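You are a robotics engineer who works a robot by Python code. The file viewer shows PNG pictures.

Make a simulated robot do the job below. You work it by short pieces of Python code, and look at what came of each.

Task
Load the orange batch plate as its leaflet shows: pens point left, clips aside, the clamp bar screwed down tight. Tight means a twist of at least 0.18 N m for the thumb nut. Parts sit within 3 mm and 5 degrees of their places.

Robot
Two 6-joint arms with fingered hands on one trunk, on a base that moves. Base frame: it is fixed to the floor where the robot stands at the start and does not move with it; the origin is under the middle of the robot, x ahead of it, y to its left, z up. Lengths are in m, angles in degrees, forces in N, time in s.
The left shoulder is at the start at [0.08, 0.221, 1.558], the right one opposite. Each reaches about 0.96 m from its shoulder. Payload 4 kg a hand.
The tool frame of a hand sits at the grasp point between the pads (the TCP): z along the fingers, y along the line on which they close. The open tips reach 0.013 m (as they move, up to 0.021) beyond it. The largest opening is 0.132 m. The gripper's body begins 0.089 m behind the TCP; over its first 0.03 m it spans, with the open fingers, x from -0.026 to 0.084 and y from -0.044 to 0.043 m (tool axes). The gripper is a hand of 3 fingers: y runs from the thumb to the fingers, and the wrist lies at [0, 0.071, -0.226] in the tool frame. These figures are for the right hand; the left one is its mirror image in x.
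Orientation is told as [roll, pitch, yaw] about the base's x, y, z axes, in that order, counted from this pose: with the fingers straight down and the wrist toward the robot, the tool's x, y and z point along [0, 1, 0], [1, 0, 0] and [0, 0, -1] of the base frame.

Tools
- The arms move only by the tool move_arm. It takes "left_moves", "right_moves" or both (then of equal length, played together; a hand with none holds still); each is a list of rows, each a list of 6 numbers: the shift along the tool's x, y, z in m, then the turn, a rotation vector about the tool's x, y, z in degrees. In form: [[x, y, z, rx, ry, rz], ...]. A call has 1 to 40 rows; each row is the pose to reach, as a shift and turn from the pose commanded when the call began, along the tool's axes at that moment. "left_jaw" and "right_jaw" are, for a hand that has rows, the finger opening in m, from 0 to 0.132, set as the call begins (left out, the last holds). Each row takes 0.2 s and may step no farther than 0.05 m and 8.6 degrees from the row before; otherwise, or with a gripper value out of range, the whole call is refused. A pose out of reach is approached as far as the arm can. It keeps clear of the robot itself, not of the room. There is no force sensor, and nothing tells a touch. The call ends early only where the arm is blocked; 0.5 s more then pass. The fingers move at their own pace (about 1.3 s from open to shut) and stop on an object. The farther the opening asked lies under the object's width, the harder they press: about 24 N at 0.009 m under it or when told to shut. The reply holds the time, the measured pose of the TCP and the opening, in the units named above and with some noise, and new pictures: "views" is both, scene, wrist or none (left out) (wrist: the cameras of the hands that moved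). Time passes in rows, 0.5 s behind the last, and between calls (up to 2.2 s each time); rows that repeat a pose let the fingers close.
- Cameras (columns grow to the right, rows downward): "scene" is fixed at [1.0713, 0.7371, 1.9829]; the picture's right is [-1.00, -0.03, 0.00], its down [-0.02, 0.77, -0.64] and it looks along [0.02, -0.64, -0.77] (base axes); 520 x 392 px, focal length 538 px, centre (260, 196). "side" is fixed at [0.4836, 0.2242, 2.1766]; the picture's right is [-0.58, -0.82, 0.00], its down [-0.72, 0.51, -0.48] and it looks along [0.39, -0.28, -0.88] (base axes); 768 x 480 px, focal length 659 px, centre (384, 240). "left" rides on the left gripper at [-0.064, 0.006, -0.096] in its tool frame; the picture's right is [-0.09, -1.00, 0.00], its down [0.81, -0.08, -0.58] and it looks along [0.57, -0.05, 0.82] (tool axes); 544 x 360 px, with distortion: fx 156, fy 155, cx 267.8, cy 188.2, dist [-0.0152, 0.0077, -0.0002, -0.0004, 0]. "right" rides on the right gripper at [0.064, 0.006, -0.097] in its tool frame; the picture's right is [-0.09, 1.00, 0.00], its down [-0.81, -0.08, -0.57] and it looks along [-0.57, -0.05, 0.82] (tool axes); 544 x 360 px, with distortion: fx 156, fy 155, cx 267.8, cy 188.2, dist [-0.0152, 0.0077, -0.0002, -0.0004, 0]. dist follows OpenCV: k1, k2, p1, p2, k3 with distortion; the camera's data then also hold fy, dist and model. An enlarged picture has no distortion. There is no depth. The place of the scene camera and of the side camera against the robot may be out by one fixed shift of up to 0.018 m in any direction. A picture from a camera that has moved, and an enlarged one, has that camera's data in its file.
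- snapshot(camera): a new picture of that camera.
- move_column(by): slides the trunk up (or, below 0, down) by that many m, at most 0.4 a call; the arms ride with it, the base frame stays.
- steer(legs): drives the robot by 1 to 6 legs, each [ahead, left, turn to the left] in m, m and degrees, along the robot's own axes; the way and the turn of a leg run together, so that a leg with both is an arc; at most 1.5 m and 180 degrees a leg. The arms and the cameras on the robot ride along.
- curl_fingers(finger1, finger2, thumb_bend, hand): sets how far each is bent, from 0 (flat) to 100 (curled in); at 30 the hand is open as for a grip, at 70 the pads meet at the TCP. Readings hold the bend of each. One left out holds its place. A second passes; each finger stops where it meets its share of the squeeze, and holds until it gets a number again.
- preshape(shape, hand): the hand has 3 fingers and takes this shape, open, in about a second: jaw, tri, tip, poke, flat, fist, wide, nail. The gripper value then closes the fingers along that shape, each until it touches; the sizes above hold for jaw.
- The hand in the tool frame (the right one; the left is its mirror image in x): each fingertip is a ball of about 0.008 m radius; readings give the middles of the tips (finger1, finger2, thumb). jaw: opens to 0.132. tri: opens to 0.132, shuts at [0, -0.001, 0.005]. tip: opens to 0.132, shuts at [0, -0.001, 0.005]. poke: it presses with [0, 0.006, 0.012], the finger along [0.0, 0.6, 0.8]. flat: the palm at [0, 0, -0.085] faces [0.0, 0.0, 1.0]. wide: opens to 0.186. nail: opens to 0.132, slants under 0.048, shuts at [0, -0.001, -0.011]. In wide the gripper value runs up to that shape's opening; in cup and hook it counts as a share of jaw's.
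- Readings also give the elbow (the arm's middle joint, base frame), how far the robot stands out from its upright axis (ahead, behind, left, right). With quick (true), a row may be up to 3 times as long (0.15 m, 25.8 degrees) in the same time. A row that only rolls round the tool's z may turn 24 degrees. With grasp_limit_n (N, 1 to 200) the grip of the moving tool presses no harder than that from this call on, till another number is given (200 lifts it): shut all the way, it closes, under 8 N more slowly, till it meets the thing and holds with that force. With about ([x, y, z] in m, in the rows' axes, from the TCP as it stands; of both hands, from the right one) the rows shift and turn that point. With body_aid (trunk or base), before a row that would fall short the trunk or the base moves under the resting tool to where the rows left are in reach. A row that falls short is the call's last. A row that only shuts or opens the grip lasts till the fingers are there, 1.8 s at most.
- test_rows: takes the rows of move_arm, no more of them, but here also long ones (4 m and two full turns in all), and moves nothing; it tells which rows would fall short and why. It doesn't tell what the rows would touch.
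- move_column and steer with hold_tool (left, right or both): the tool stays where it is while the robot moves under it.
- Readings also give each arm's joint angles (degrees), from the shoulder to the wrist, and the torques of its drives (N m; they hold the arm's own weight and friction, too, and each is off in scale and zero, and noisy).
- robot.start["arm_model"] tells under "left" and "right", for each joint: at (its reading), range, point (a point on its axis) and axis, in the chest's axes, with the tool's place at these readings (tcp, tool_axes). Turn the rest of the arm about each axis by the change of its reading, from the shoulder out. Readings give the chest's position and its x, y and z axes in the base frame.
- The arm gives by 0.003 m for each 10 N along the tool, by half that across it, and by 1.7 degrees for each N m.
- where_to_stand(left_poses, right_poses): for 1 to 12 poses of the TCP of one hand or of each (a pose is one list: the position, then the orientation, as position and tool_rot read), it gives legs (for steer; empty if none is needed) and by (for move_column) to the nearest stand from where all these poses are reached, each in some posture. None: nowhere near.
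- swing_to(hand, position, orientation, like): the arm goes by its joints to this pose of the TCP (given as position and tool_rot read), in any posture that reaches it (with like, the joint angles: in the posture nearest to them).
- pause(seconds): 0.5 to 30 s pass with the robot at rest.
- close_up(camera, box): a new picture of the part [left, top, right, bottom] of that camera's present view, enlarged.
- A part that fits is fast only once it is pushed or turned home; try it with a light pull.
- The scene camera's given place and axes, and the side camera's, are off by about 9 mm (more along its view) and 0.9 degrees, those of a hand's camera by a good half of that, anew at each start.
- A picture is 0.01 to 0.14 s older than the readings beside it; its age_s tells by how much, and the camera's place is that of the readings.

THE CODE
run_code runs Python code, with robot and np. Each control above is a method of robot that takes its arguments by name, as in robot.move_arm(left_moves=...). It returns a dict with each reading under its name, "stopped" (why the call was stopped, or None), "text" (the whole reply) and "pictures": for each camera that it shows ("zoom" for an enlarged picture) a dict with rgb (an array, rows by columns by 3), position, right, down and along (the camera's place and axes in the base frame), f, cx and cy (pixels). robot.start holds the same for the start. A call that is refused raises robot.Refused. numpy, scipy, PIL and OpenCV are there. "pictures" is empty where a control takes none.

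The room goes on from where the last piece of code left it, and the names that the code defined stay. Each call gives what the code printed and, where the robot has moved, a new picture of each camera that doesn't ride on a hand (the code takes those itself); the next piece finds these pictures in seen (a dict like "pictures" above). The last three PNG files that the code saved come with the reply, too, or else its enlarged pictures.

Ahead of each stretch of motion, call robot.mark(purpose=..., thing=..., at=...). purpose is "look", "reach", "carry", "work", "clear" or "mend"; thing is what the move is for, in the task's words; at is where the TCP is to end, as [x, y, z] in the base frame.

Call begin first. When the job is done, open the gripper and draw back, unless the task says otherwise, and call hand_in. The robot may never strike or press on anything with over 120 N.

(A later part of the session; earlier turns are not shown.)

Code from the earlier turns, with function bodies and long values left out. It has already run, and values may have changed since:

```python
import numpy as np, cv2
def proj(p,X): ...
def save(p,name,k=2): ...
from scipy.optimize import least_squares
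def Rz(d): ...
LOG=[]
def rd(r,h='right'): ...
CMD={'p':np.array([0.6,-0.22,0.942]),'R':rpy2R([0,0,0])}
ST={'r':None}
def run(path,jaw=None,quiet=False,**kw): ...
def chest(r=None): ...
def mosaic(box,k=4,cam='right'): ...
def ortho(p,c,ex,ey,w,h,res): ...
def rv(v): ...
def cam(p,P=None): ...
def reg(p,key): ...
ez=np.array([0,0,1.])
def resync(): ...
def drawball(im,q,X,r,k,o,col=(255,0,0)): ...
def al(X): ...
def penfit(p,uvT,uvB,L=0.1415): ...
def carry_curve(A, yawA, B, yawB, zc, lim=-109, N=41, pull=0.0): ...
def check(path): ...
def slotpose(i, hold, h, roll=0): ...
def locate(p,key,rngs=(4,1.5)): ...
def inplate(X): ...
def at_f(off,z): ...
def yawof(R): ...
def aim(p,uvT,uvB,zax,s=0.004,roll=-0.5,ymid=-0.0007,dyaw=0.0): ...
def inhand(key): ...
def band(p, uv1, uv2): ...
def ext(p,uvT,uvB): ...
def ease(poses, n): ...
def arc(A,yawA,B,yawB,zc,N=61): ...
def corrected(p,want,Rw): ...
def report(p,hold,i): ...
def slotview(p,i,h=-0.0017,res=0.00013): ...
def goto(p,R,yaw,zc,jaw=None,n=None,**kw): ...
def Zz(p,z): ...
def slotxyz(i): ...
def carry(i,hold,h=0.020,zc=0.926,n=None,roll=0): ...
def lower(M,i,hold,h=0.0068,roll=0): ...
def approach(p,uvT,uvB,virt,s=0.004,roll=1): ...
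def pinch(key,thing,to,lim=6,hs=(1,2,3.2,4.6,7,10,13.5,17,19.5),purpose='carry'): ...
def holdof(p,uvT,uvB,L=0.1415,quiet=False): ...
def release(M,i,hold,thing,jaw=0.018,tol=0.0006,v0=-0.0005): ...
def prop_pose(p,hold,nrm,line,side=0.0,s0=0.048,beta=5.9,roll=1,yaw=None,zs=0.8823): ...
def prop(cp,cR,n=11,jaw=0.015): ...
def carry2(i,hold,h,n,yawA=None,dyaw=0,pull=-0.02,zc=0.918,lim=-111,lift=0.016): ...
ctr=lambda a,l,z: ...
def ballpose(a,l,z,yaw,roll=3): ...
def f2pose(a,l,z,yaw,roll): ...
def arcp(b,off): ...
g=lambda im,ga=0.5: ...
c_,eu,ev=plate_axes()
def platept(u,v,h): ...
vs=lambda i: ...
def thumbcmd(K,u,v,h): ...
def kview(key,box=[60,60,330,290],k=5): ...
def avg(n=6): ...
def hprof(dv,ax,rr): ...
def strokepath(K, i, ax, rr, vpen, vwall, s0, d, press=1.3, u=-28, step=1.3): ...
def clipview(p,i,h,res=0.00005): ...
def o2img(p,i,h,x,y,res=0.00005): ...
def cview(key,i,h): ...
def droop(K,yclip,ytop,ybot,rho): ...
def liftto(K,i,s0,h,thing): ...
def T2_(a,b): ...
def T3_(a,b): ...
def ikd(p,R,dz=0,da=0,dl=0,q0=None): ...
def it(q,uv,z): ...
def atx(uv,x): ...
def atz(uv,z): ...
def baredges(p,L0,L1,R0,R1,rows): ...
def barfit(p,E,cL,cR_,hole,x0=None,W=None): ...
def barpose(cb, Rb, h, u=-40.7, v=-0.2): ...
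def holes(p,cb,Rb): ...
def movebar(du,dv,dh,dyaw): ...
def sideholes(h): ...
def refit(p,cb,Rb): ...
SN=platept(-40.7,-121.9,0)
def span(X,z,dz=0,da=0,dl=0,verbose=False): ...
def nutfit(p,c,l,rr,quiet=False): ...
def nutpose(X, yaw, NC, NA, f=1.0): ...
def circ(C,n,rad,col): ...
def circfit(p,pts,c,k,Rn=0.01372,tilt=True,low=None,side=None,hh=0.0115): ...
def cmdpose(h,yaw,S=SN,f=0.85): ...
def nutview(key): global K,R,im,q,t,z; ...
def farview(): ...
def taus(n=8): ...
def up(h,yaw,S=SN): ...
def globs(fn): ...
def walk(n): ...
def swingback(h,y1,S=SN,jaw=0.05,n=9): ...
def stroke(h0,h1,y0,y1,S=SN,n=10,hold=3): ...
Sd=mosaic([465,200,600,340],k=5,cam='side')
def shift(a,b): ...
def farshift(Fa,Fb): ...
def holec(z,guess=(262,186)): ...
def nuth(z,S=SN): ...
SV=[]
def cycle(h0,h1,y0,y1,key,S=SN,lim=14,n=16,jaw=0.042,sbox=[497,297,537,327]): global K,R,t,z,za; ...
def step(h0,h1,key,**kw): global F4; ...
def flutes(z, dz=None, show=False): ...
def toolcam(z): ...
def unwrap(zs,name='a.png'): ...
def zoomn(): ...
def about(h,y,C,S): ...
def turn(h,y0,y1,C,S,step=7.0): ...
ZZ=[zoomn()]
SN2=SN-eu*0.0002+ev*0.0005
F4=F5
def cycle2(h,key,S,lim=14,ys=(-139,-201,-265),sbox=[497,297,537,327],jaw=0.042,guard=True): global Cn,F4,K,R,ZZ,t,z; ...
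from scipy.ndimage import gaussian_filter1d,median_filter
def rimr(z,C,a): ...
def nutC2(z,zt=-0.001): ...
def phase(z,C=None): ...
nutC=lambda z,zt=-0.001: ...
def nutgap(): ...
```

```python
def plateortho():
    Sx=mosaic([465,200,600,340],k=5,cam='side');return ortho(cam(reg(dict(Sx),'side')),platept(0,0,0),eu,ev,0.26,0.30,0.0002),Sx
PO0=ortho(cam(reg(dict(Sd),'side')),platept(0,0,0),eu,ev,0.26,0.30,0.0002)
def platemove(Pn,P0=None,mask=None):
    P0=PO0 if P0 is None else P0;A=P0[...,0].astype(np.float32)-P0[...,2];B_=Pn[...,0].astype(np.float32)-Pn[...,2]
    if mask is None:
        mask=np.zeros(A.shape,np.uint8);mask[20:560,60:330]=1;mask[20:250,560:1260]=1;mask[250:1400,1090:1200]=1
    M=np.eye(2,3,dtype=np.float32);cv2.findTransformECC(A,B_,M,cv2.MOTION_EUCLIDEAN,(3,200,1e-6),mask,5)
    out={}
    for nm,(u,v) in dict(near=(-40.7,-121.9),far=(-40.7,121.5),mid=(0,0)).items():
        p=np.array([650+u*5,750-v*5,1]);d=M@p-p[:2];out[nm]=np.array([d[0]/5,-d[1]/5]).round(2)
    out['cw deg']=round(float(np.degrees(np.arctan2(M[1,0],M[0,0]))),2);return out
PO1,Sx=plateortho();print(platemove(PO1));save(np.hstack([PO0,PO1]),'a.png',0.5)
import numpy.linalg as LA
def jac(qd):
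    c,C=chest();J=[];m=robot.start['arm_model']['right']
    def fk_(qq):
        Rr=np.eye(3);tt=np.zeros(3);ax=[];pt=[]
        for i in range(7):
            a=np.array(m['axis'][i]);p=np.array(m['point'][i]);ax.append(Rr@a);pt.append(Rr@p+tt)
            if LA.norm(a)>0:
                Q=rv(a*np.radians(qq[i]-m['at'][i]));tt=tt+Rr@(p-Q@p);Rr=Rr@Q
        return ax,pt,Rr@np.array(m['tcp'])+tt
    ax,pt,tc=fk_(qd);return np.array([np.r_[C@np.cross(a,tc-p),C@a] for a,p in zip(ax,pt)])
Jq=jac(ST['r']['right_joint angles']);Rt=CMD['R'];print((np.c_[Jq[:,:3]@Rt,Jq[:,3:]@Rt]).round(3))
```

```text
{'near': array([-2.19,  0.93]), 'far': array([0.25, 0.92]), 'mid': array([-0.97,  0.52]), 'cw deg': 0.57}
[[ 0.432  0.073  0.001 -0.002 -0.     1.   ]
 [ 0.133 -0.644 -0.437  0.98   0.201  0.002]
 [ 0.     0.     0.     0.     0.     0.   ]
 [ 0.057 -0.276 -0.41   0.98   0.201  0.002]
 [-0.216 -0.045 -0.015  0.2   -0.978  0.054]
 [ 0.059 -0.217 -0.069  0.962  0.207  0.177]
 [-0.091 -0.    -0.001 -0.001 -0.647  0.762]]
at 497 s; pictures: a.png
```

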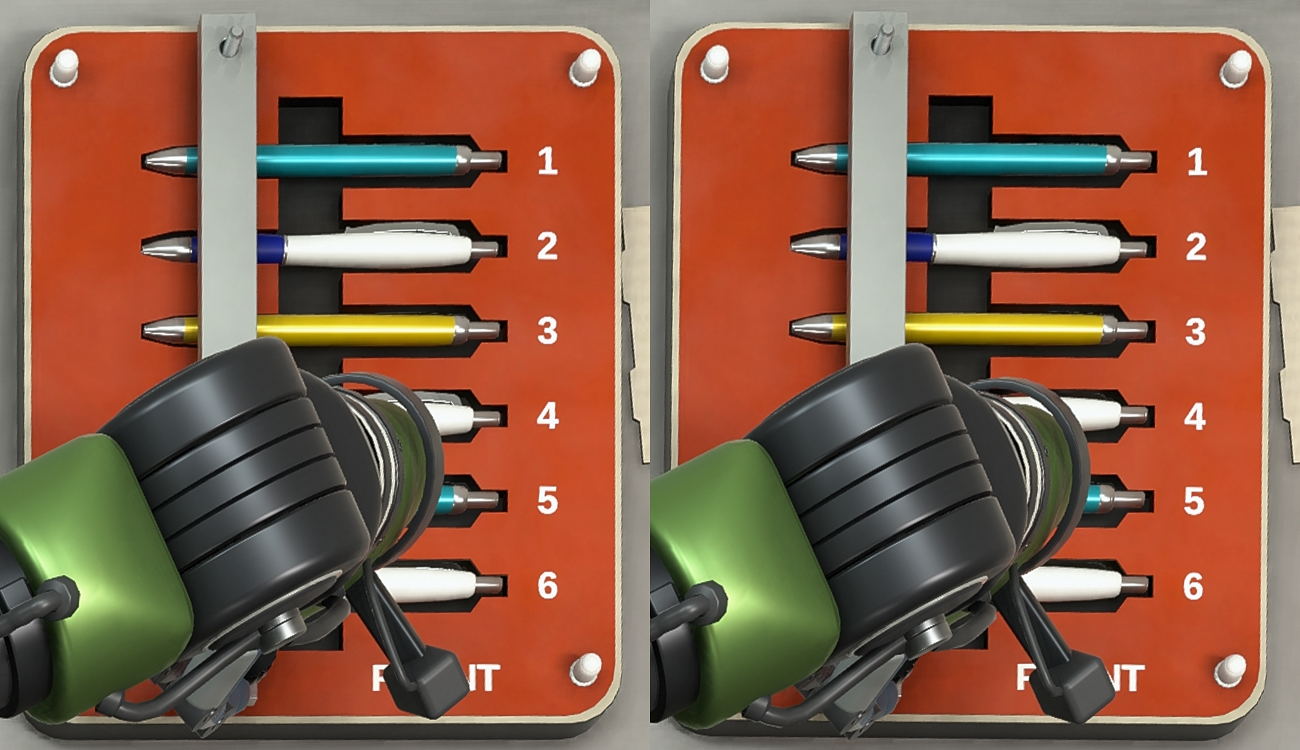

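```python
SN2=SN-eu*0.0015+ev*0.0009
r=run(swingback(30.8,-212,SN2,n=5),jaw=0.042,quick=True,quiet=True)
r=run([up(30.8,-212,SN2)]*2,jaw=0.0,grasp_limit_n=18)
ZZ=[zoomn()];Cn=nutC(ZZ[0]);print('nut in tool',(Cn*1e3).round(1),(nutC2(ZZ[0])*1e3).round(1),holec(ZZ[0]))
save(g(ZZ[0]['rgb'],0.5),'b.png',2)
def tighten(h,ya,yb,S):
    global F4
    r=run(turn(h,ya,yb,Cn,S,step=5.0));ZZ.append(zoomn());print('phases',[phase(x) for x in ZZ],'C',(nutC(ZZ[-1])*1e3).round(1))
    unwrap(ZZ);save(g(np.hstack([x['rgb'][40:290,140:380] for x in ZZ[-2:]]),0.5),'b.png',2.5);return r
if np.linalg.norm(Cn[:2])<0.0025:
    tighten(30.7,-212,-234,SN2);F5=farview();farshift(F4,F5);F4=F5;print(platemove(plateortho()[0]))
```

```text
t 502.0 stop None pos [0.7394, -0.3012, 0.9149] rot [0.1, 0.0, 147.6] w 0.0188 
  q [59.1, 5.4, 0.0, 80.5, 39.4, -75.2, 101.2] tau [-0.26, 12.33, -0.16, 8.04, 0.73, -0.09, -0.16] chest [0.8824, 0.3469, 1.5727] 
  tips [[0.0123, 0.013, 0.0051], [-0.0121, 0.0174, 0.005], [-0.0005, -0.0198, 0.0031]] [66.0, 65.0, 63.0]
  err mm [-0.1818 -2.0133  0.2267] deg [-0.0846  0.0533 -0.4   ]
nut in tool [-1.6  0.7 -1. ] [-1.1  0.7 -1. ] (np.float64(263.5), np.float64(193.0))
t 503.8 stop None pos [0.7386, -0.3013, 0.9149] rot [0.1, 0.0, 126.2] w 0.0185 
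  q [57.3, 1.8, 0.0, 84.6, 33.3, -61.8, 121.8] tau [-0.5, 11.68, -0.06, 9.22, 0.6, 0.63, -0.05] chest [0.8816, 0.348, 1.573] 
  tips [[0.0123, 0.013, 0.0051], [-0.0121, 0.0174, 0.005], [0.0005, -0.0185, 0.0033]] [67.0, 65.0, 63.0]
  err mm [-0.0542 -0.5865  0.3267] deg [-0.0589  0.0808  0.2   ]
phases [(-5.9, 0.055), (4.2, 0.037)] C [-1.9  0.8 -1. ]
{'stud': array([ 0.  , -0.01]), 'barend': array([1.14, 0.04]), 'slot': array([-0., -0.])}
{'near': array([-2.2 ,  0.94]), 'far': array([0.25, 0.92]), 'mid': array([-0.97,  0.52]), 'cw deg': 0.58}
at 504 s; pictures: scene, side, a.png, b.png
```

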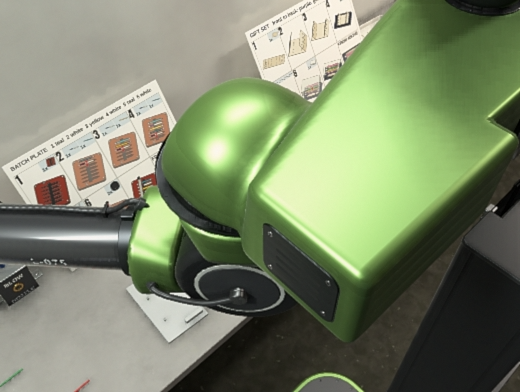

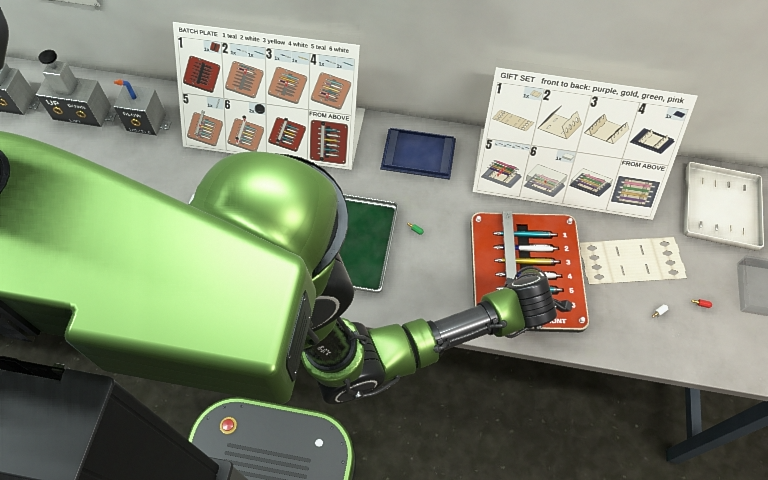

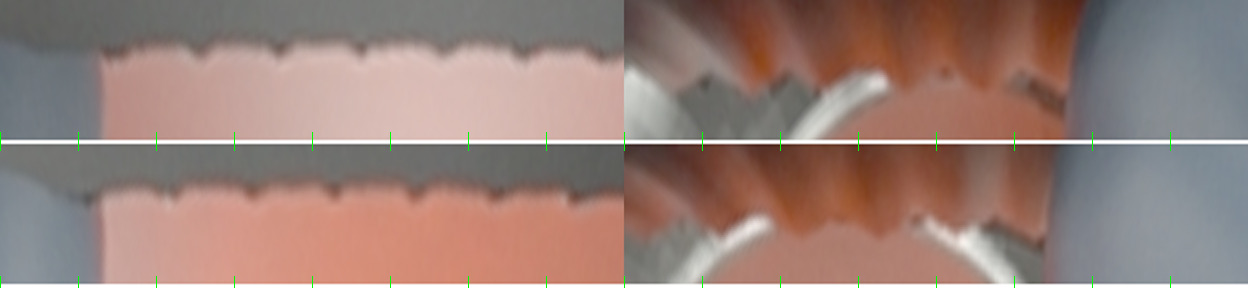

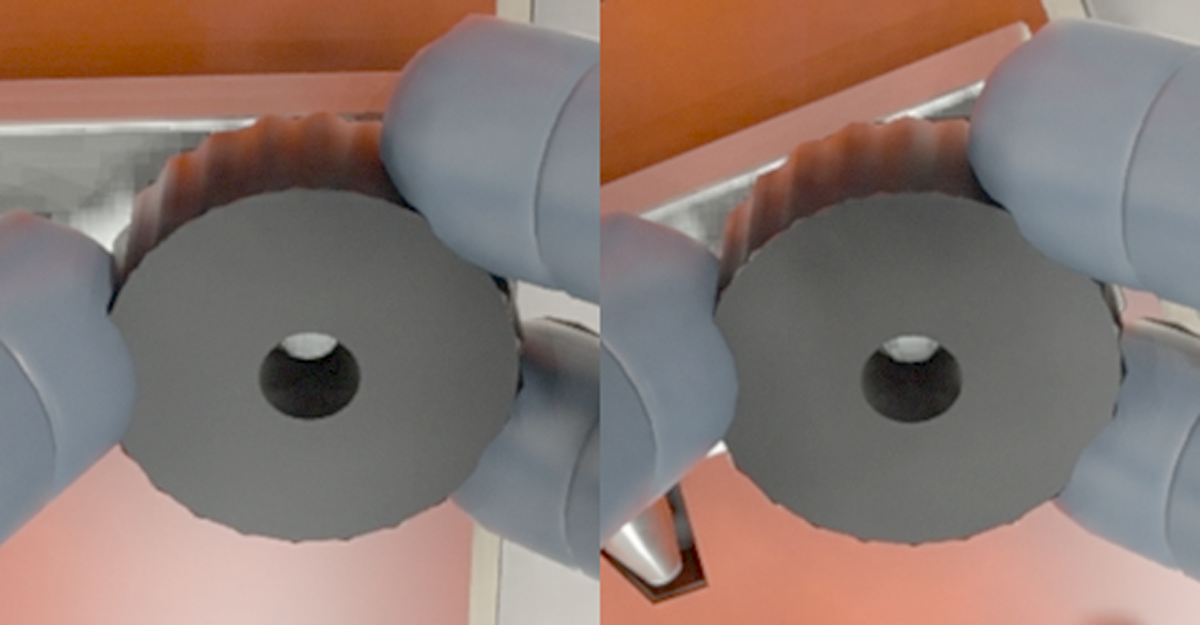

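```python
tighten(30.7,-234,-243,SN2);F5=farview();farshift(F4,F5);F4=F5;print(platemove(plateortho()[0]));save(F5,'c.png',1)
```

```text
t 504.9 stop None pos [0.7368, -0.301, 0.9159] rot [-0.1, 0.0, 117.5] w 0.0184 
  q [56.2, 0.7, 0.0, 86.1, 28.7, -57.1, 131.9] tau [-0.65, 9.58, -0.3, 8.77, 0.64, 0.08, 0.24] chest [0.8815, 0.3465, 1.5731] 
  tips [[0.0116, 0.0129, 0.0052], [-0.0121, 0.0174, 0.005], [0.0003, -0.0187, 0.0028]] [67.0, 65.0, 63.0]
  err mm [-1.6267 -0.4504  1.3267] deg [ 0.0458 -0.0889  0.5   ]
phases [(-5.9, 0.055), (4.2, 0.037), (0.8, 0.047)] C [-1.9  0.8 -1. ]
{'stud': array([ 0., -0.]), 'barend': array([0.02, 0.01]), 'slot': array([-0., -0.])}
{'near': array([-2.19,  0.94]), 'far': array([0.25, 0.92]), 'mid': array([-0.97,  0.52]), 'cw deg': 0.58}
at 505 s; pictures: scene, side, a.png, b.png, c.png
```

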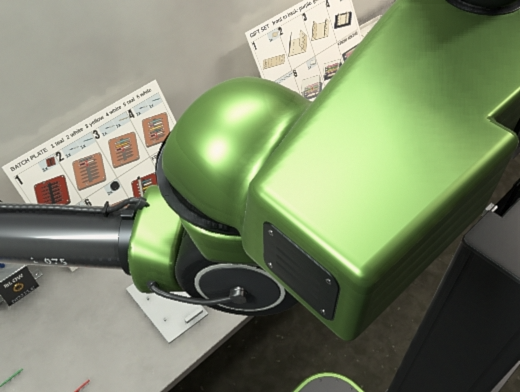

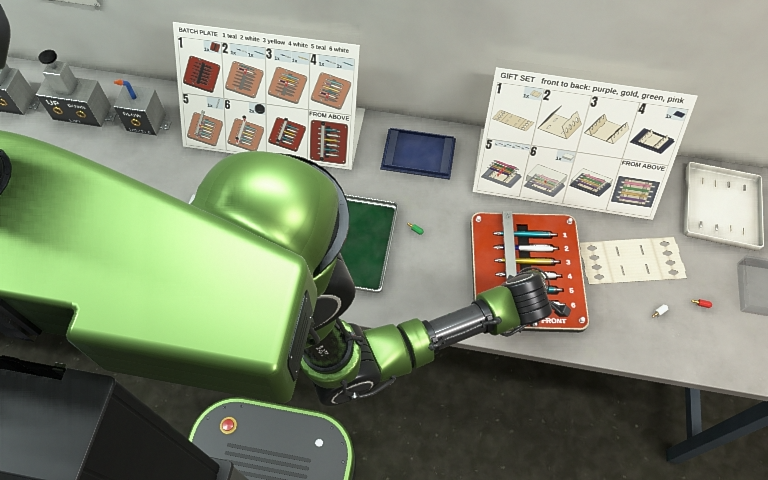

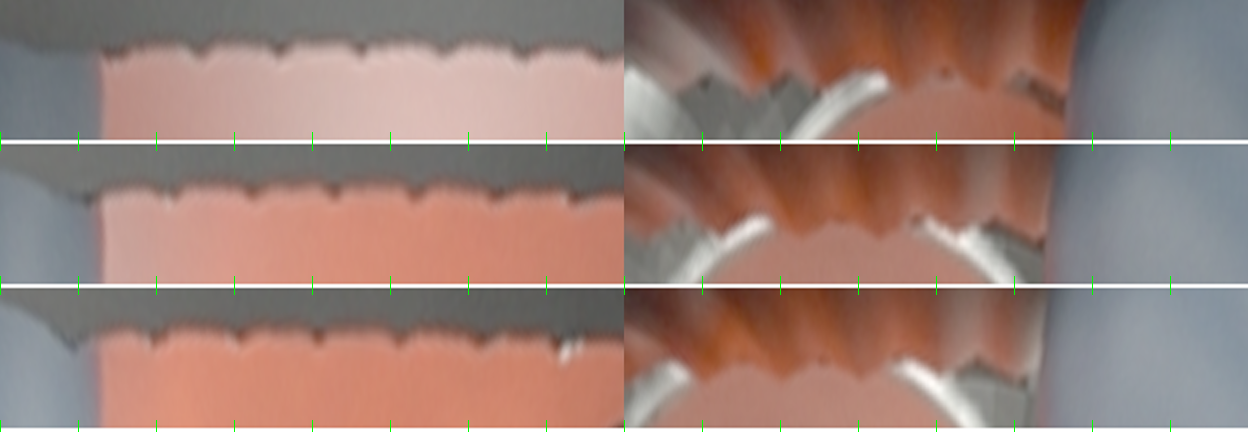

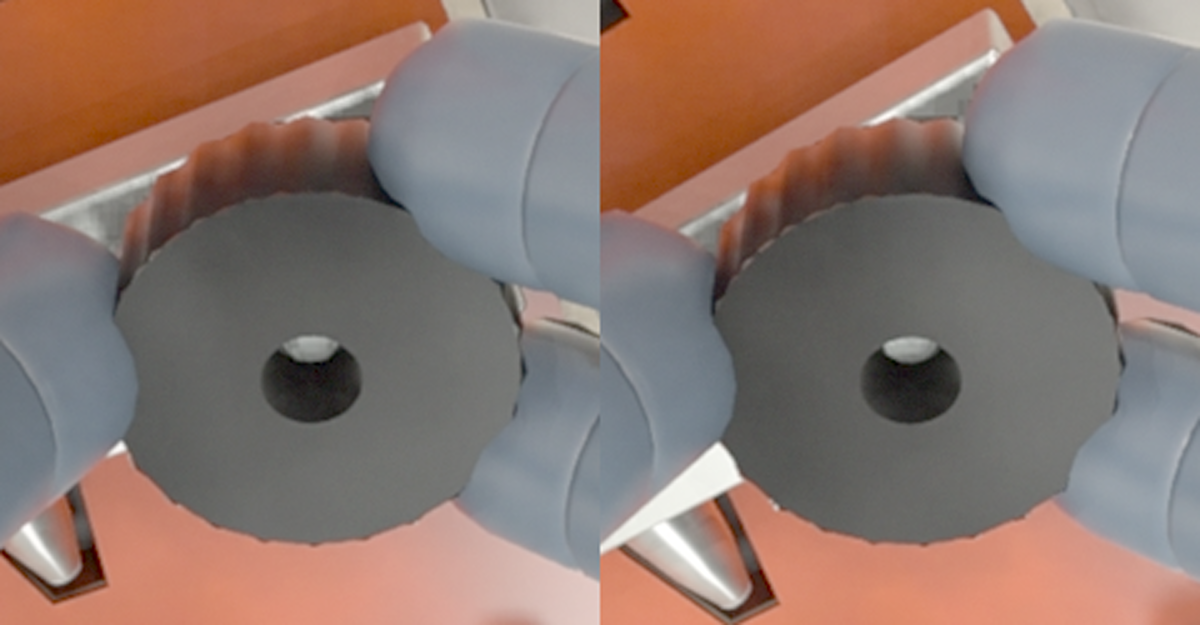

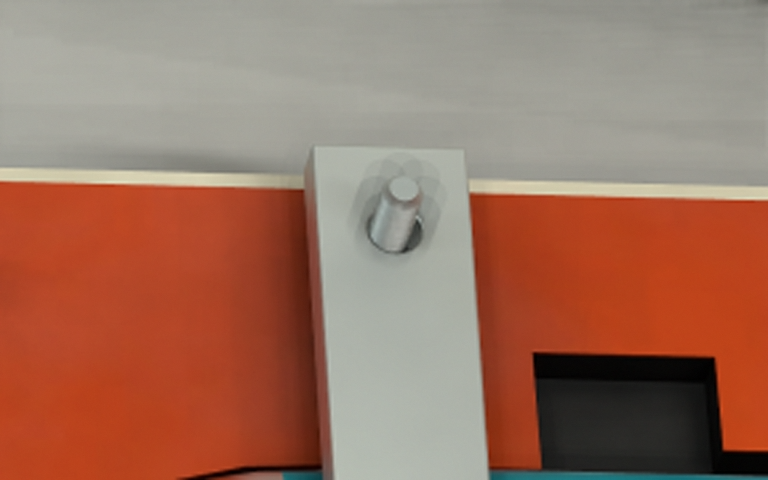

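```python
tighten(30.7,-243,-254,SN2);F5=farview();farshift(F4,F5);F4=F5;print(platemove(plateortho()[0]))
Jq=jac(ST['r']['right_joint angles']);Rt=CMD['R'];print((np.c_[Jq[:,:3]@Rt,Jq[:,3:]@Rt]).round(3))
```

```text
t 506.3 stop None pos [0.7375, -0.3006, 0.915] rot [0.0, 0.0, 106.1] w 0.018 
  q [54.5, -0.7, 0.0, 87.5, 21.1, -51.7, 146.3] tau [-1.62, 10.52, -0.24, 8.96, 0.96, 0.3, 0.27] chest [0.8812, 0.3469, 1.5731] 
  tips [[0.012, 0.0113, 0.0039], [-0.0118, 0.0184, 0.0046], [-0.0003, -0.0174, 0.0027]] [68.0, 64.0, 64.0]
  err mm [-0.6879 -0.2959  0.4267] deg [0.  0.  0.1]
phases [(-5.9, 0.055), (4.2, 0.037), (0.8, 0.047), (6.2, 0.046)] C [-3.9  0.6 -1. ]
{'stud': array([ 0.18, -0.7 ]), 'barend': array([ 0.28, -0.67]), 'slot': array([ 0.06, -0.4 ])}
{'near': array([-4.22,  1.76]), 'far': array([0.49, 1.71]), 'mid': array([-1.87,  0.95]), 'cw deg': 1.11}
[[ 0.407  0.161  0.001 -0.002 -0.001  1.   ]
 [ 0.286 -0.593 -0.436  0.901  0.433  0.002]
 [ 0.     0.     0.     0.     0.     0.   ]
 [ 0.123 -0.254 -0.403  0.901  0.433  0.002]
 [-0.199 -0.098 -0.032  0.433 -0.9    0.056]
 [ 0.121 -0.188 -0.059  0.832  0.422  0.361]
 [-0.091  0.    -0.    -0.005 -0.644  0.765]]
at 506 s; pictures: scene, side, a.png, b.png
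```

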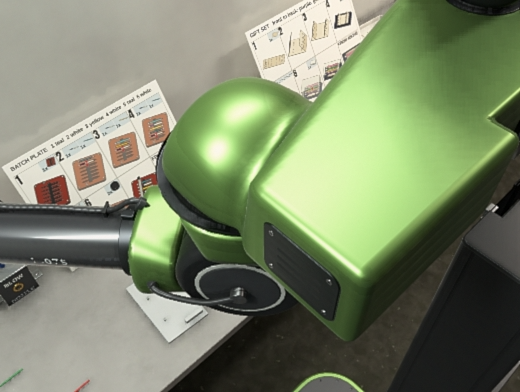

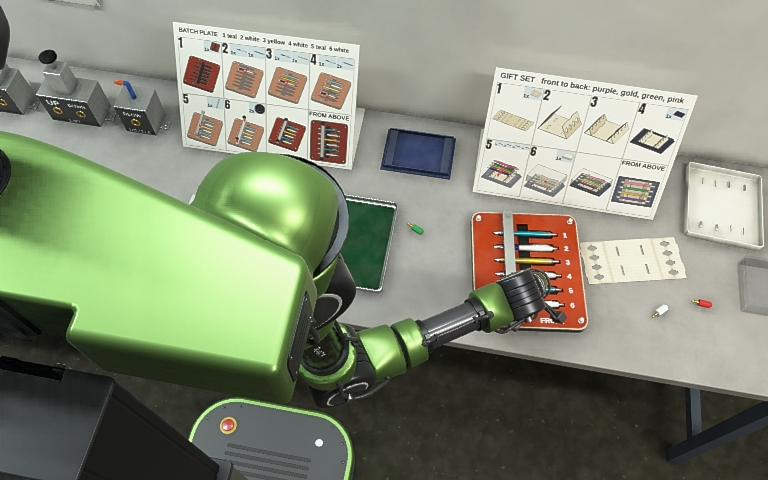

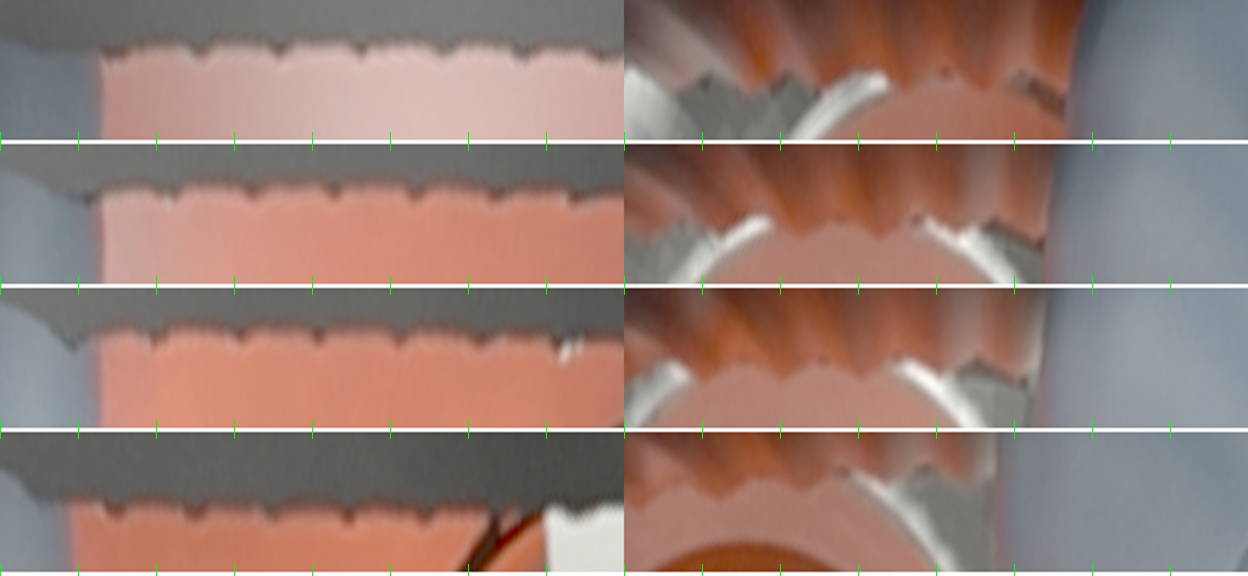

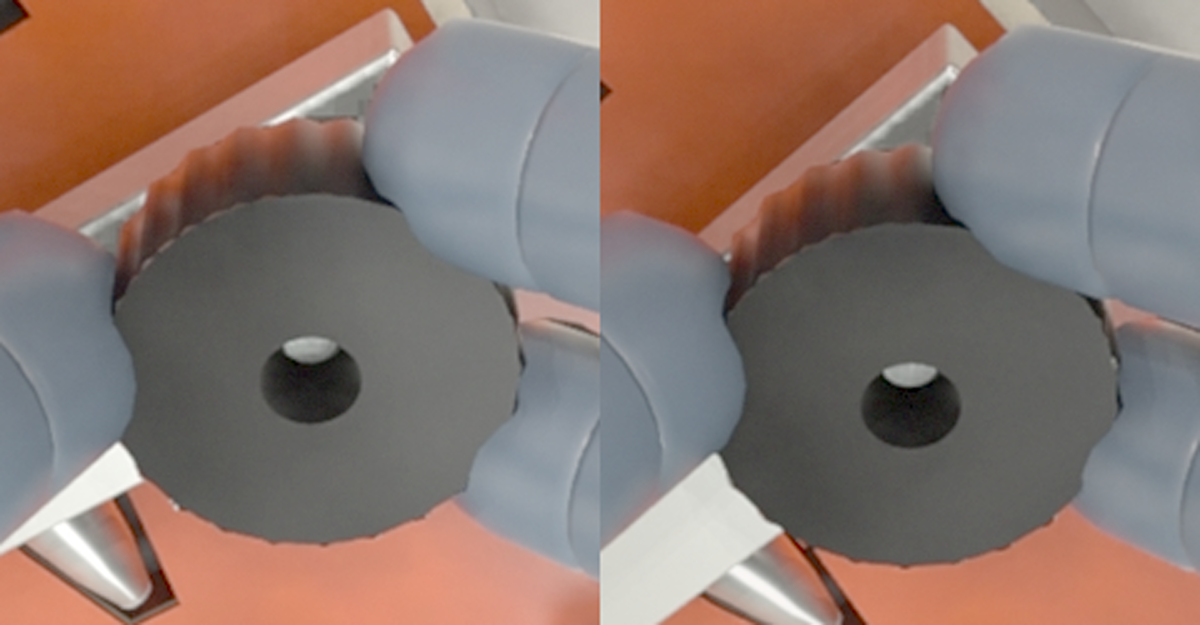

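```python
mdl=robot.start['arm_model']['right']
def frames(qq):
    Rr=np.eye(3);tt=np.zeros(3);ax=[];pt=[];RR=[]
    for i in range(7):
        a=np.array(mdl['axis'][i]);p=np.array(mdl['point'][i]);ax.append(Rr@a);pt.append(Rr@p+tt)
        if LA.norm(a)>0:
            Q=rv(a*np.radians(qq[i]-mdl['at'][i]));tt=tt+Rr@(p-Q@p);Rr=Rr@Q
        RR.append(Rr.copy())
    return ax,pt,RR
def gfeat(qq,j):
    ax,pt,RR=frames(qq);f=[]
    for k in range(j,7):
        if k==2:continue
        for e in np.eye(3):f.append(ax[j]@np.cross(RR[k]@e,ez))
    return f+[1.0]
Qs=np.array([r_['right_joint angles'] for _,_,r_ in LOG],float);Ts=np.array([r_['right_joint torques'] for _,_,r_ in LOG],float);ts=np.array([r_['time_s'] for _,_,r_ in LOG])
print(len(LOG))
GM={}
free=(ts<382)|(np.array([r_['right_grip_width'] for _,_,r_ in LOG])>0.03)
for j in (0,1,3,4,5,6):
    X=np.array([gfeat(q_,j) for q_ in Qs]);dq=np.r_[0,np.diff(Qs[:,j])];Xf=np.c_[X,np.tanh(dq/1.0)]
    w=np.ones(len(X))
    for it_ in range(8):
        W=w*free;b=LA.solve(Xf.T@(Xf*W[:,None])+1e-4*np.eye(Xf.shape[1]),Xf.T@(Ts[:,j]*W));e=Ts[:,j]-Xf@b;s=1.48*np.median(np.abs(e[free]));w=1/(1+(e/(2*s))**2)
    GM[j]=b;print('joint',j+1,'fric',b[-1].round(3),'sigma',s.round(3))
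def ext(i):
    return np.array([Ts[i,j]-np.array(gfeat(Qs[i],j))@GM[j][:-1] for j in (0,1,3,4,5,6)])
for i in np.where(ts>383)[0]:
    r_=LOG[i][2];print(ts[i],round(r_['right_tool_rot'][2]),r_['right_grip_width'],ext(i).round(2))
```

```text
219
joint 1 fric -0.004 sigma 0.392
joint 2 fric 0.031 sigma 0.639
joint 4 fric 0.233 sigma 0.329
joint 5 fric 0.031 sigma 0.064
joint 6 fric 0.05 sigma 0.094
joint 7 fric 0.034 sigma 0.029
386.1 93 0.019 [-1.67 -1.85 -0.44  0.56 -0.39  0.29]
390.0 -139 0.0507 [-0.56 -0.7  -0.   -0.01 -0.12 -0.02]
393.1 -139 0.0203 [ 0.17  0.99 -0.15  0.19 -0.06 -0.  ]
395.8 94 0.0202 [-0.87  4.73  2.28  0.34  1.18  0.08]
399.5 -139 0.0412 [-0.11  0.3  -0.15  0.01 -0.12  0.03]
401.1 -139 0.0205 [ 0.02  0.88  0.88  0.15  0.18 -0.08]
405.0 94 0.0192 [ 0.35  0.06 -0.38  0.16 -0.3   0.12]
408.7 -139 0.0424 [-0.5   0.3  -0.51  0.02 -0.13 -0.02]
410.6 -139 0.0191 [-0.05 -0.02  0.24  0.1  -0.06  0.03]
414.5 94 0.019 [-1.14 -1.    0.15  0.63 -0.15  0.34]
418.2 -139 0.0436 [-0.36  0.45 -0.38 -0.02 -0.09 -0.02]
420.3 -139 0.0212 [-0.32 -1.13 -0.14  0.27 -0.32 -0.  ]
424.2 94 0.02 [-0.57  1.61  1.01  0.09  0.5   0.08]
427.8 -139 0.0405 [-0.44  0.39 -0.41 -0.02 -0.15 -0.05]
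429.7 -139 0.0198 [0.11 1.69 1.15 0.07 0.19 0.02]
433.6 94 0.0198 [-0.38  0.74  0.79 -0.01 -0.27  0.09]
437.3 -139 0.0426 [-0.34  0.34 -0.38 -0.04 -0.13 -0.07]
439.3 -139 0.0199 [ 0.59  0.08  0.43 -0.01 -0.09  0.02]
443.1 94 0.02 [-0.57  3.55  2.66  0.11  0.86  0.12]
446.8 -139 0.0441 [-0.23  0.13 -0.43  0.04 -0.11 -0.02]
448.9 -139 0.0205 [-0.5   0.01  0.51  0.32 -0.09 -0.07]
450.9 -179 0.0202 [-0.14  2.97  1.97  0.2   0.51 -0.17]
453.9 136 0.0197 [ 1.32  4.3   3.23  0.21  0.43 -0.17]
455.8 97 0.0198 [-0.86  2.63  2.61  0.38  0.22  0.23]
460.3 -139 0.0424 [ 0.44 -0.28 -0.42 -0.    0.04 -0.01]
462.3 -139 0.0208 [ 0.25 -0.44  0.41  0.13 -0.13  0.03]
464.7 159 0.0205 [ 0.62  1.39  1.27 -0.41  0.47 -0.08]
467.1 95 0.0205 [-1.76  0.77  0.72  0.69  0.32  0.29]
470.8 -139 0.0422 [-0.25  0.4  -0.25 -0.01 -0.1  -0.04]
472.6 -139 0.0204 [-0.34 -0.13  0.15  0.19 -0.17 -0.03]
475.1 159 0.0206 [-0.21  1.5   1.42  0.3   0.55 -0.16]
477.5 95 0.02 [-0.87  1.95  0.85  0.18  0.32  0.14]
481.2 -139 0.043 [-0.27  0.45 -0.28 -0.   -0.13 -0.01]
482.9 -139 0.0197 [ 0.59  0.24  0.26 -0.06  0.04 -0.02]
485.4 159 0.0192 [ 0.06  0.09  0.4   0.06  0.25 -0.  ]
487.8 95 0.019 [-1.09  1.05  0.69  0.31  0.42  0.17]
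491.5 -139 0.0428 [-0.13 -0.45 -0.11  0.02 -0.13 -0.02]
493.3 -139 0.0195 [ 0.19  0.17 -0.01  0.04  0.1  -0.  ]
497.4 94 0.0195 [-1.77 -0.08 -0.26  0.71 -0.18  0.42]
500.2 148 0.0431 [ 0.23  0.82  0.06  0.07 -0.09 -0.03]
502.0 148 0.0188 [ 0.08  1.18  0.03  0.09 -0.05 -0.01]
503.8 126 0.0185 [-0.19  1.57  1.    0.08  0.52  0.1 ]
504.9 118 0.0184 [-0.35 -0.23  0.46  0.2  -0.1   0.39]
506.3 106 0.018 [-1.34  1.12  0.54  0.62  0.04  0.42]
at 506 s; pictures: none, as the robot has not moved
```

```python
def wrench(r_,dq7=1.0):
    qq=np.array(r_['right_joint angles'],float);T=np.array(r_['right_joint torques'],float);js=(0,1,3,4,5,6)
    e=np.array([T[j]-np.array(gfeat(qq,j))@GM[j][:-1] for j in js]);e[5]-=GM[6][-1]*dq7
    Jq=jac(qq)[list(js)];Rt=rd(r_)[1];A=np.c_[Jq[:,:3]@Rt,Jq[:,3:]@Rt];sg=np.array([.4,.65,.4,.07,.1,.03]);pr=np.array([10,10,10,.06,.06,1.])
    H=A.T@(A/sg[:,None]**2)+np.diag(1/pr**2);w=LA.solve(H,A.T@(e/sg**2));return w,np.sqrt(np.diag(LA.inv(H)))
for i in np.where(ts>383)[0]:
    r_=LOG[i][2]
    if r_['right_grip_width']<0.03 and Qs[i,6]-Qs[i-1,6]>2:
        w,s=wrench(r_);print(ts[i],round(r_['right_tool_rot'][2]),'F',w[:3].round(1),'M',w[3:].round(2),'sd Mz',s[5].round(2))
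```

```text
386.1 93 F [-3.   1.1  0.5] M [ 0.    0.02 -0.  ] sd Mz 0.05
395.8 94 F [-0.5 -4.9 -2.7] M [-0.01  0.01 -0.01] sd Mz 0.06
405.0 94 F [-0.7  1.1 -0.5] M [-0.01 -0.02  0.01] sd Mz 0.06
414.5 94 F [-2.9  0.3 -0.5] M [0.01 0.   0.05] sd Mz 0.06
424.2 94 F [-0.2 -1.9 -1.1] M [-0.    0.01  0.04] sd Mz 0.06
433.6 94 F [-0.4  2.2 -3.7] M [-0.01  0.01  0.03] sd Mz 0.06
443.1 94 F [ 0.1 -2.3 -4.8] M [-0.    0.02  0.12] sd Mz 0.06
450.9 -179 F [ 2.4  0.7 -3.2] M [-0.01 -0.    0.01] sd Mz 0.05
453.9 136 F [ 1.7  0.9 -8.3] M [ 0.02 -0.01 -0.07] sd Mz 0.05
455.8 97 F [-1.5  0.7 -7.1] M [-0.01  0.01  0.08] sd Mz 0.06
464.7 159 F [ 1.9  1.9 -1.3] M [-0.02  0.    0.07] sd Mz 0.05
467.1 95 F [-2.9 -2.  -0.5] M [ 0.    0.01 -0.  ] sd Mz 0.06
475.1 159 F [ 2.3 -1.1 -1.2] M [0.   0.01 0.02] sd Mz 0.05
477.5 95 F [-0.7 -1.3 -1.6] M [-0.01  0.02  0.06] sd Mz 0.06
485.4 159 F [ 0.9 -0.3  0.1] M [0.   0.01 0.06] sd Mz 0.05
487.8 95 F [-1.2 -2.1 -0.2] M [-0.    0.02  0.05] sd Mz 0.06
497.4 94 F [-3.4 -0.1  0.1] M [-0.01  0.01  0.1 ] sd Mz 0.06
503.8 126 F [ 1.1 -1.2 -1.1] M [-0.01  0.01  0.21] sd Mz 0.05
504.9 118 F [-1.4  0.8 -1.9] M [-0.01  0.01  0.3 ] sd Mz 0.05
506.3 106 F [-2.5 -1.1 -1.6] M [-0.01  0.01  0.2 ] sd Mz 0.05
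at 506 s; pictures: none, as the robot has not moved
```

```python
SN2=SN-eu*0.0038+ev*0.0018
pth=swingback(30.6,-146,SN2,n=8);pth=[(p_+(R_@np.array([-0.0008,0,0]))*min(1,max(0,i-1)/5),R_) for i,(p_,R_) in enumerate(pth)]
r=run(pth,jaw=0.042,quick=True,quiet=True)
SV.append(robot.close_up(camera='side',box=[497,297,537,327])['pictures']['zoom'])
r=run([pth[-1]]*2,jaw=0.0,grasp_limit_n=200)
ZZ=[zoomn()];Cn=nutC(ZZ[0]);print('nut in tool',(Cn*1e3).round(1))
save(g(ZZ[0]['rgb'],0.5),'b.png',2)
def spin(dy,n,C):
    # turn about the nut's axis from the commanded pose
    pa,Ra=CMD['p'].copy(),CMD['R'].copy();X=pa+Ra@(C*[1,1,0]);return [(X-Rz(dy*s)@Ra@(C*[1,1,0]),Rz(dy*s)@Ra) for s in np.arange(1,n+1)/n]
def tighten2(dy,n):
    r=run(spin(dy,n,Cn));ZZ.append(zoomn());print('phases',[phase(x) for x in ZZ],'C',(nutC(ZZ[-1])*1e3).round(1))
    w,s=wrench(r);print('F',w[:3].round(1),'M',w[3:].round(2),'sd',s[5].round(2))
    unwrap(ZZ);save(g(np.hstack([x['rgb'][40:290,140:380] for x in ZZ[-2:]]),0.5),'b.png',2.5);return r
if np.linalg.norm(Cn[:2])<0.003:
    tighten2(-12,3);F5=farview();farshift(F4,F5);F4=F5;print(platemove(plateortho()[0]))
```

```text
t 512.3 stop None pos [0.7394, -0.2986, 0.9143] rot [0.2, 0.2, -146.1] w 0.0205 
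  q [56.8, 17.5, 0.0, 64.2, 28.8, -110.2, 47.2] tau [-0.07, 16.88, -0.27, 9.22, 0.66, -0.49, -0.2] chest [0.8817, 0.3465, 1.5731] 
  tips [[0.0122, 0.015, 0.0044], [-0.012, 0.0142, 0.0048], [0.0006, -0.0203, 0.003]] [66.0, 67.0, 62.0]
  err mm [-1.8053 -1.4225 -0.1733] deg [-0.0542 -0.2776 -0.1003]
nut in tool [ 0.3 -0.3 -1. ]
t 513.5 stop None pos [0.741, -0.2991, 0.9143] rot [0.0, 0.1, -157.7] w 0.0193 
  q [57.8, 15.6, 0.0, 67.1, 33.3, -105.7, 57.2] tau [-0.13, 15.57, -0.25, 9.04, 0.56, -0.63, 0.11] chest [0.8827, 0.346, 1.5731] 
  tips [[0.0127, 0.0142, 0.0051], [-0.012, 0.0142, 0.0048], [-0.0007, -0.0192, 0.003]] [67.0, 67.0, 63.0]
  err mm [-0.2294 -2.0177 -0.1733] deg [ 0.0377 -0.0926  0.3   ]
phases [(-6.2, 0.048), (-2.0, 0.052)] C [-0.1 -0.5 -1. ]
F [-1.   0.3 -4.4] M [-0.01 -0.01  0.16] sd 0.05
{'stud': array([ 0., -0.]), 'barend': array([ 0.  , -0.01]), 'slot': array([-0.01, -0.01])}
{'near': array([-4.83,  1.89]), 'far': array([-0.32,  1.85]), 'mid': array([-2.58,  1.11]), 'cw deg': 1.06}
at 513 s; pictures: scene, side, a.png, b.png
```

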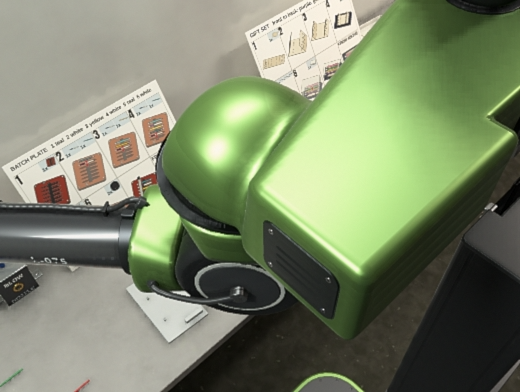

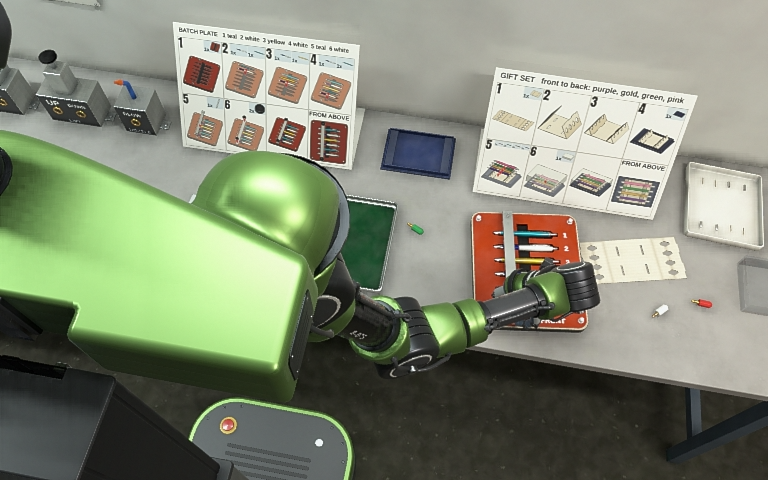

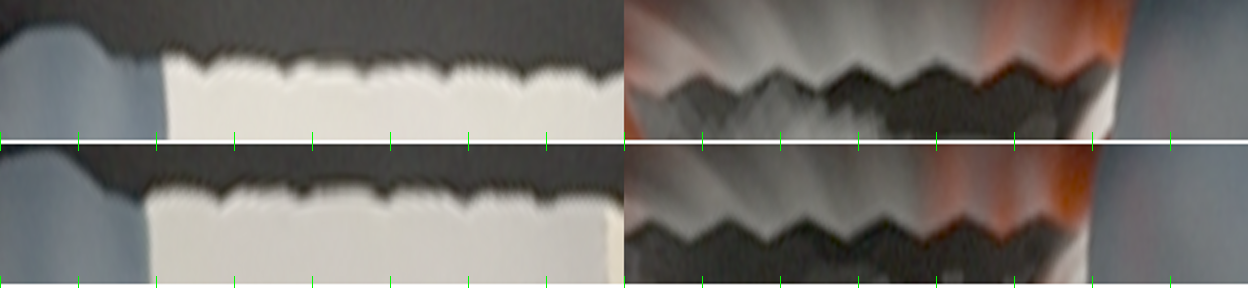

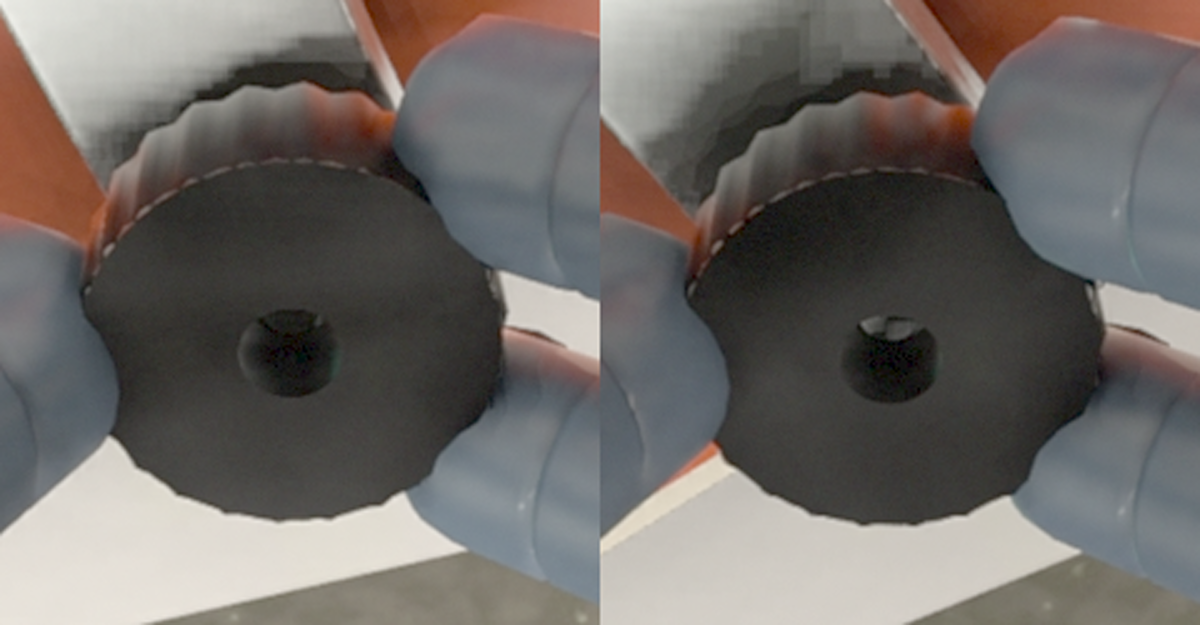

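```python
for k in range(3):
    r_=robot.pause(seconds=0.5);w,s=wrench(r_);print(r_['time_s'],r_['right_joint torques'],'F',w[:3].round(1),'M',w[3:].round(2))
ZZ.append(zoomn());print([phase(x) for x in ZZ]);print(r_['text'])
```

```text
514.0 [0.36, 15.97, -0.02, 8.54, 0.53, -0.8, 0.09] F [-1.6  0.4 -4.7] M [0.01 0.   0.08]
514.5 [0.64, 15.74, -0.32, 8.55, 0.52, -0.81, 0.15] F [-1.8  0.4 -4.8] M [0.01 0.01 0.14]
515.0 [0.66, 15.7, -0.19, 8.88, 0.49, -0.77, 0.16] F [-1.8  0.6 -5.1] M [0.01 0.01 0.15]
[(-6.2, 0.048), (-2.0, 0.052), (-2.1, 0.044)]
time_s: 515.0
left_position: [1.7552, 0.4316, 1.2397]
left_tool_rot: [-0.1, 0.2, -45.2]
left_grip_width: 0.1321
left_shape: jaw
left_bend: [30.0, 30.0, 30.0]
left_fingertips: [[-0.012, 0.0741, 0.0049], [0.0116, 0.0739, 0.0049], [0.0003, -0.0752, 0.0032]]
left_joint angles: [40.1, 77.5, 0.0, 8.5, -27.4, -116.0, -45.7]
left_joint torques: [1.72, 27.78, -1.84, 5.02, -0.17, -0.26, -0.25]
left_elbow: [1.4654, 0.415, 1.5287]
right_position: [0.741, -0.2991, 0.9143]
right_tool_rot: [0.0, 0.1, -157.7]
right_grip_width: 0.0194
right_shape: jaw
right_bend: [67.0, 67.0, 63.0]
right_fingertips: [[0.0127, 0.0142, 0.0051], [-0.012, 0.0142, 0.0048], [-0.0007, -0.0192, 0.003]]
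right_joint angles: [57.8, 15.6, 0.0, 67.2, 33.3, -105.7, 57.3]
right_joint torques: [0.66, 15.7, -0.19, 8.88, 0.49, -0.77, 0.16]
right_elbow: [0.748, 0.003, 1.2218]
trunk travel left (down, up): [-0.825, 0.015]
robot x, y, heading: [0.8776, 0.3474, -45.0]
stands out: [0.697, 0.29, 0.737, 0.686]
chest position: [0.8829, 0.3459, 1.5731]
chest axes: [[0.705, -0.7092, -0.0032], [0.7092, 0.705, 0.0], [0.0022, -0.0022, 1.0]]
at 515 s; pictures: scene, side, 1900_zoom.png
```

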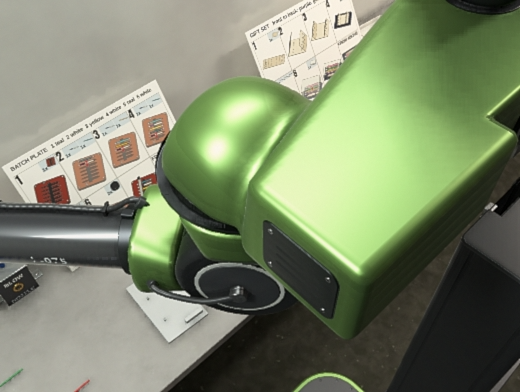

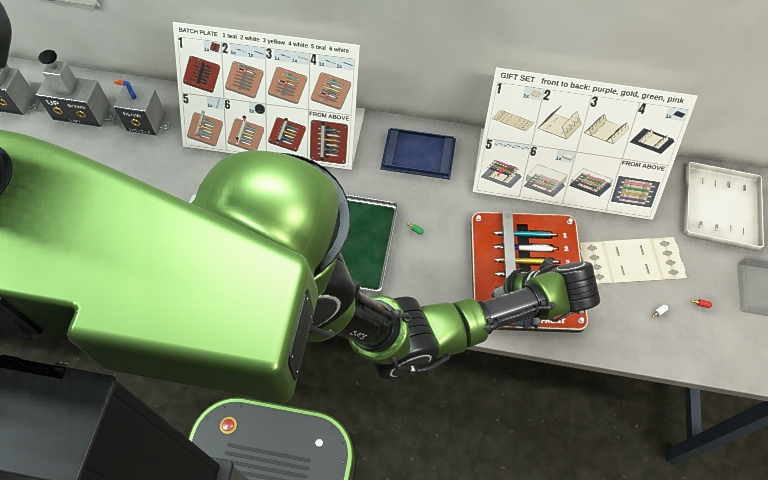

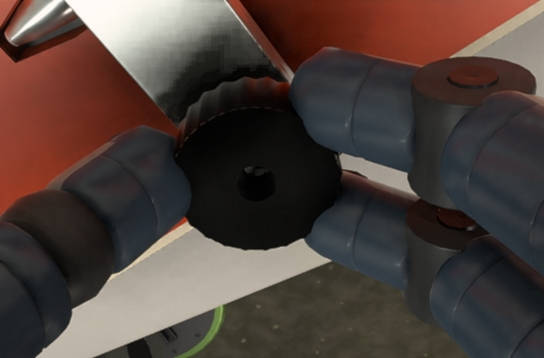

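```python
r=tighten2(-12,3);F5=farview();farshift(F4,F5);F4=F5
```

```text
t 516.1 stop None pos [0.7414, -0.299, 0.9145] rot [-0.3, 0.1, -169.7] w 0.0195 
  q [58.7, 13.4, 0.0, 70.2, 36.8, -100.3, 67.1] tau [0.37, 14.34, -0.18, 8.65, 0.7, -0.65, 0.33] chest [0.8829, 0.3458, 1.5731] 
  tips [[0.0114, 0.0126, 0.0034], [-0.012, 0.0142, 0.0048], [-0.0007, -0.0192, 0.003]] [67.0, 66.0, 63.0]
  err mm [ 0.1272 -2.0058  0.0267] deg [ 0.3129 -0.0456  0.3003]
phases [(-6.2, 0.048), (-2.0, 0.052), (-2.1, 0.044), (6.3, 0.044)] C [-0.6 -0.4 -1. ]
F [-2.   0.1 -4.6] M [0.   0.   0.34] sd 0.05
{'stud': array([0.14, 0.22]), 'barend': array([0.17, 0.24]), 'slot': array([0.09, 0.33])}
at 516 s; pictures: scene, side, a.png, b.png
```

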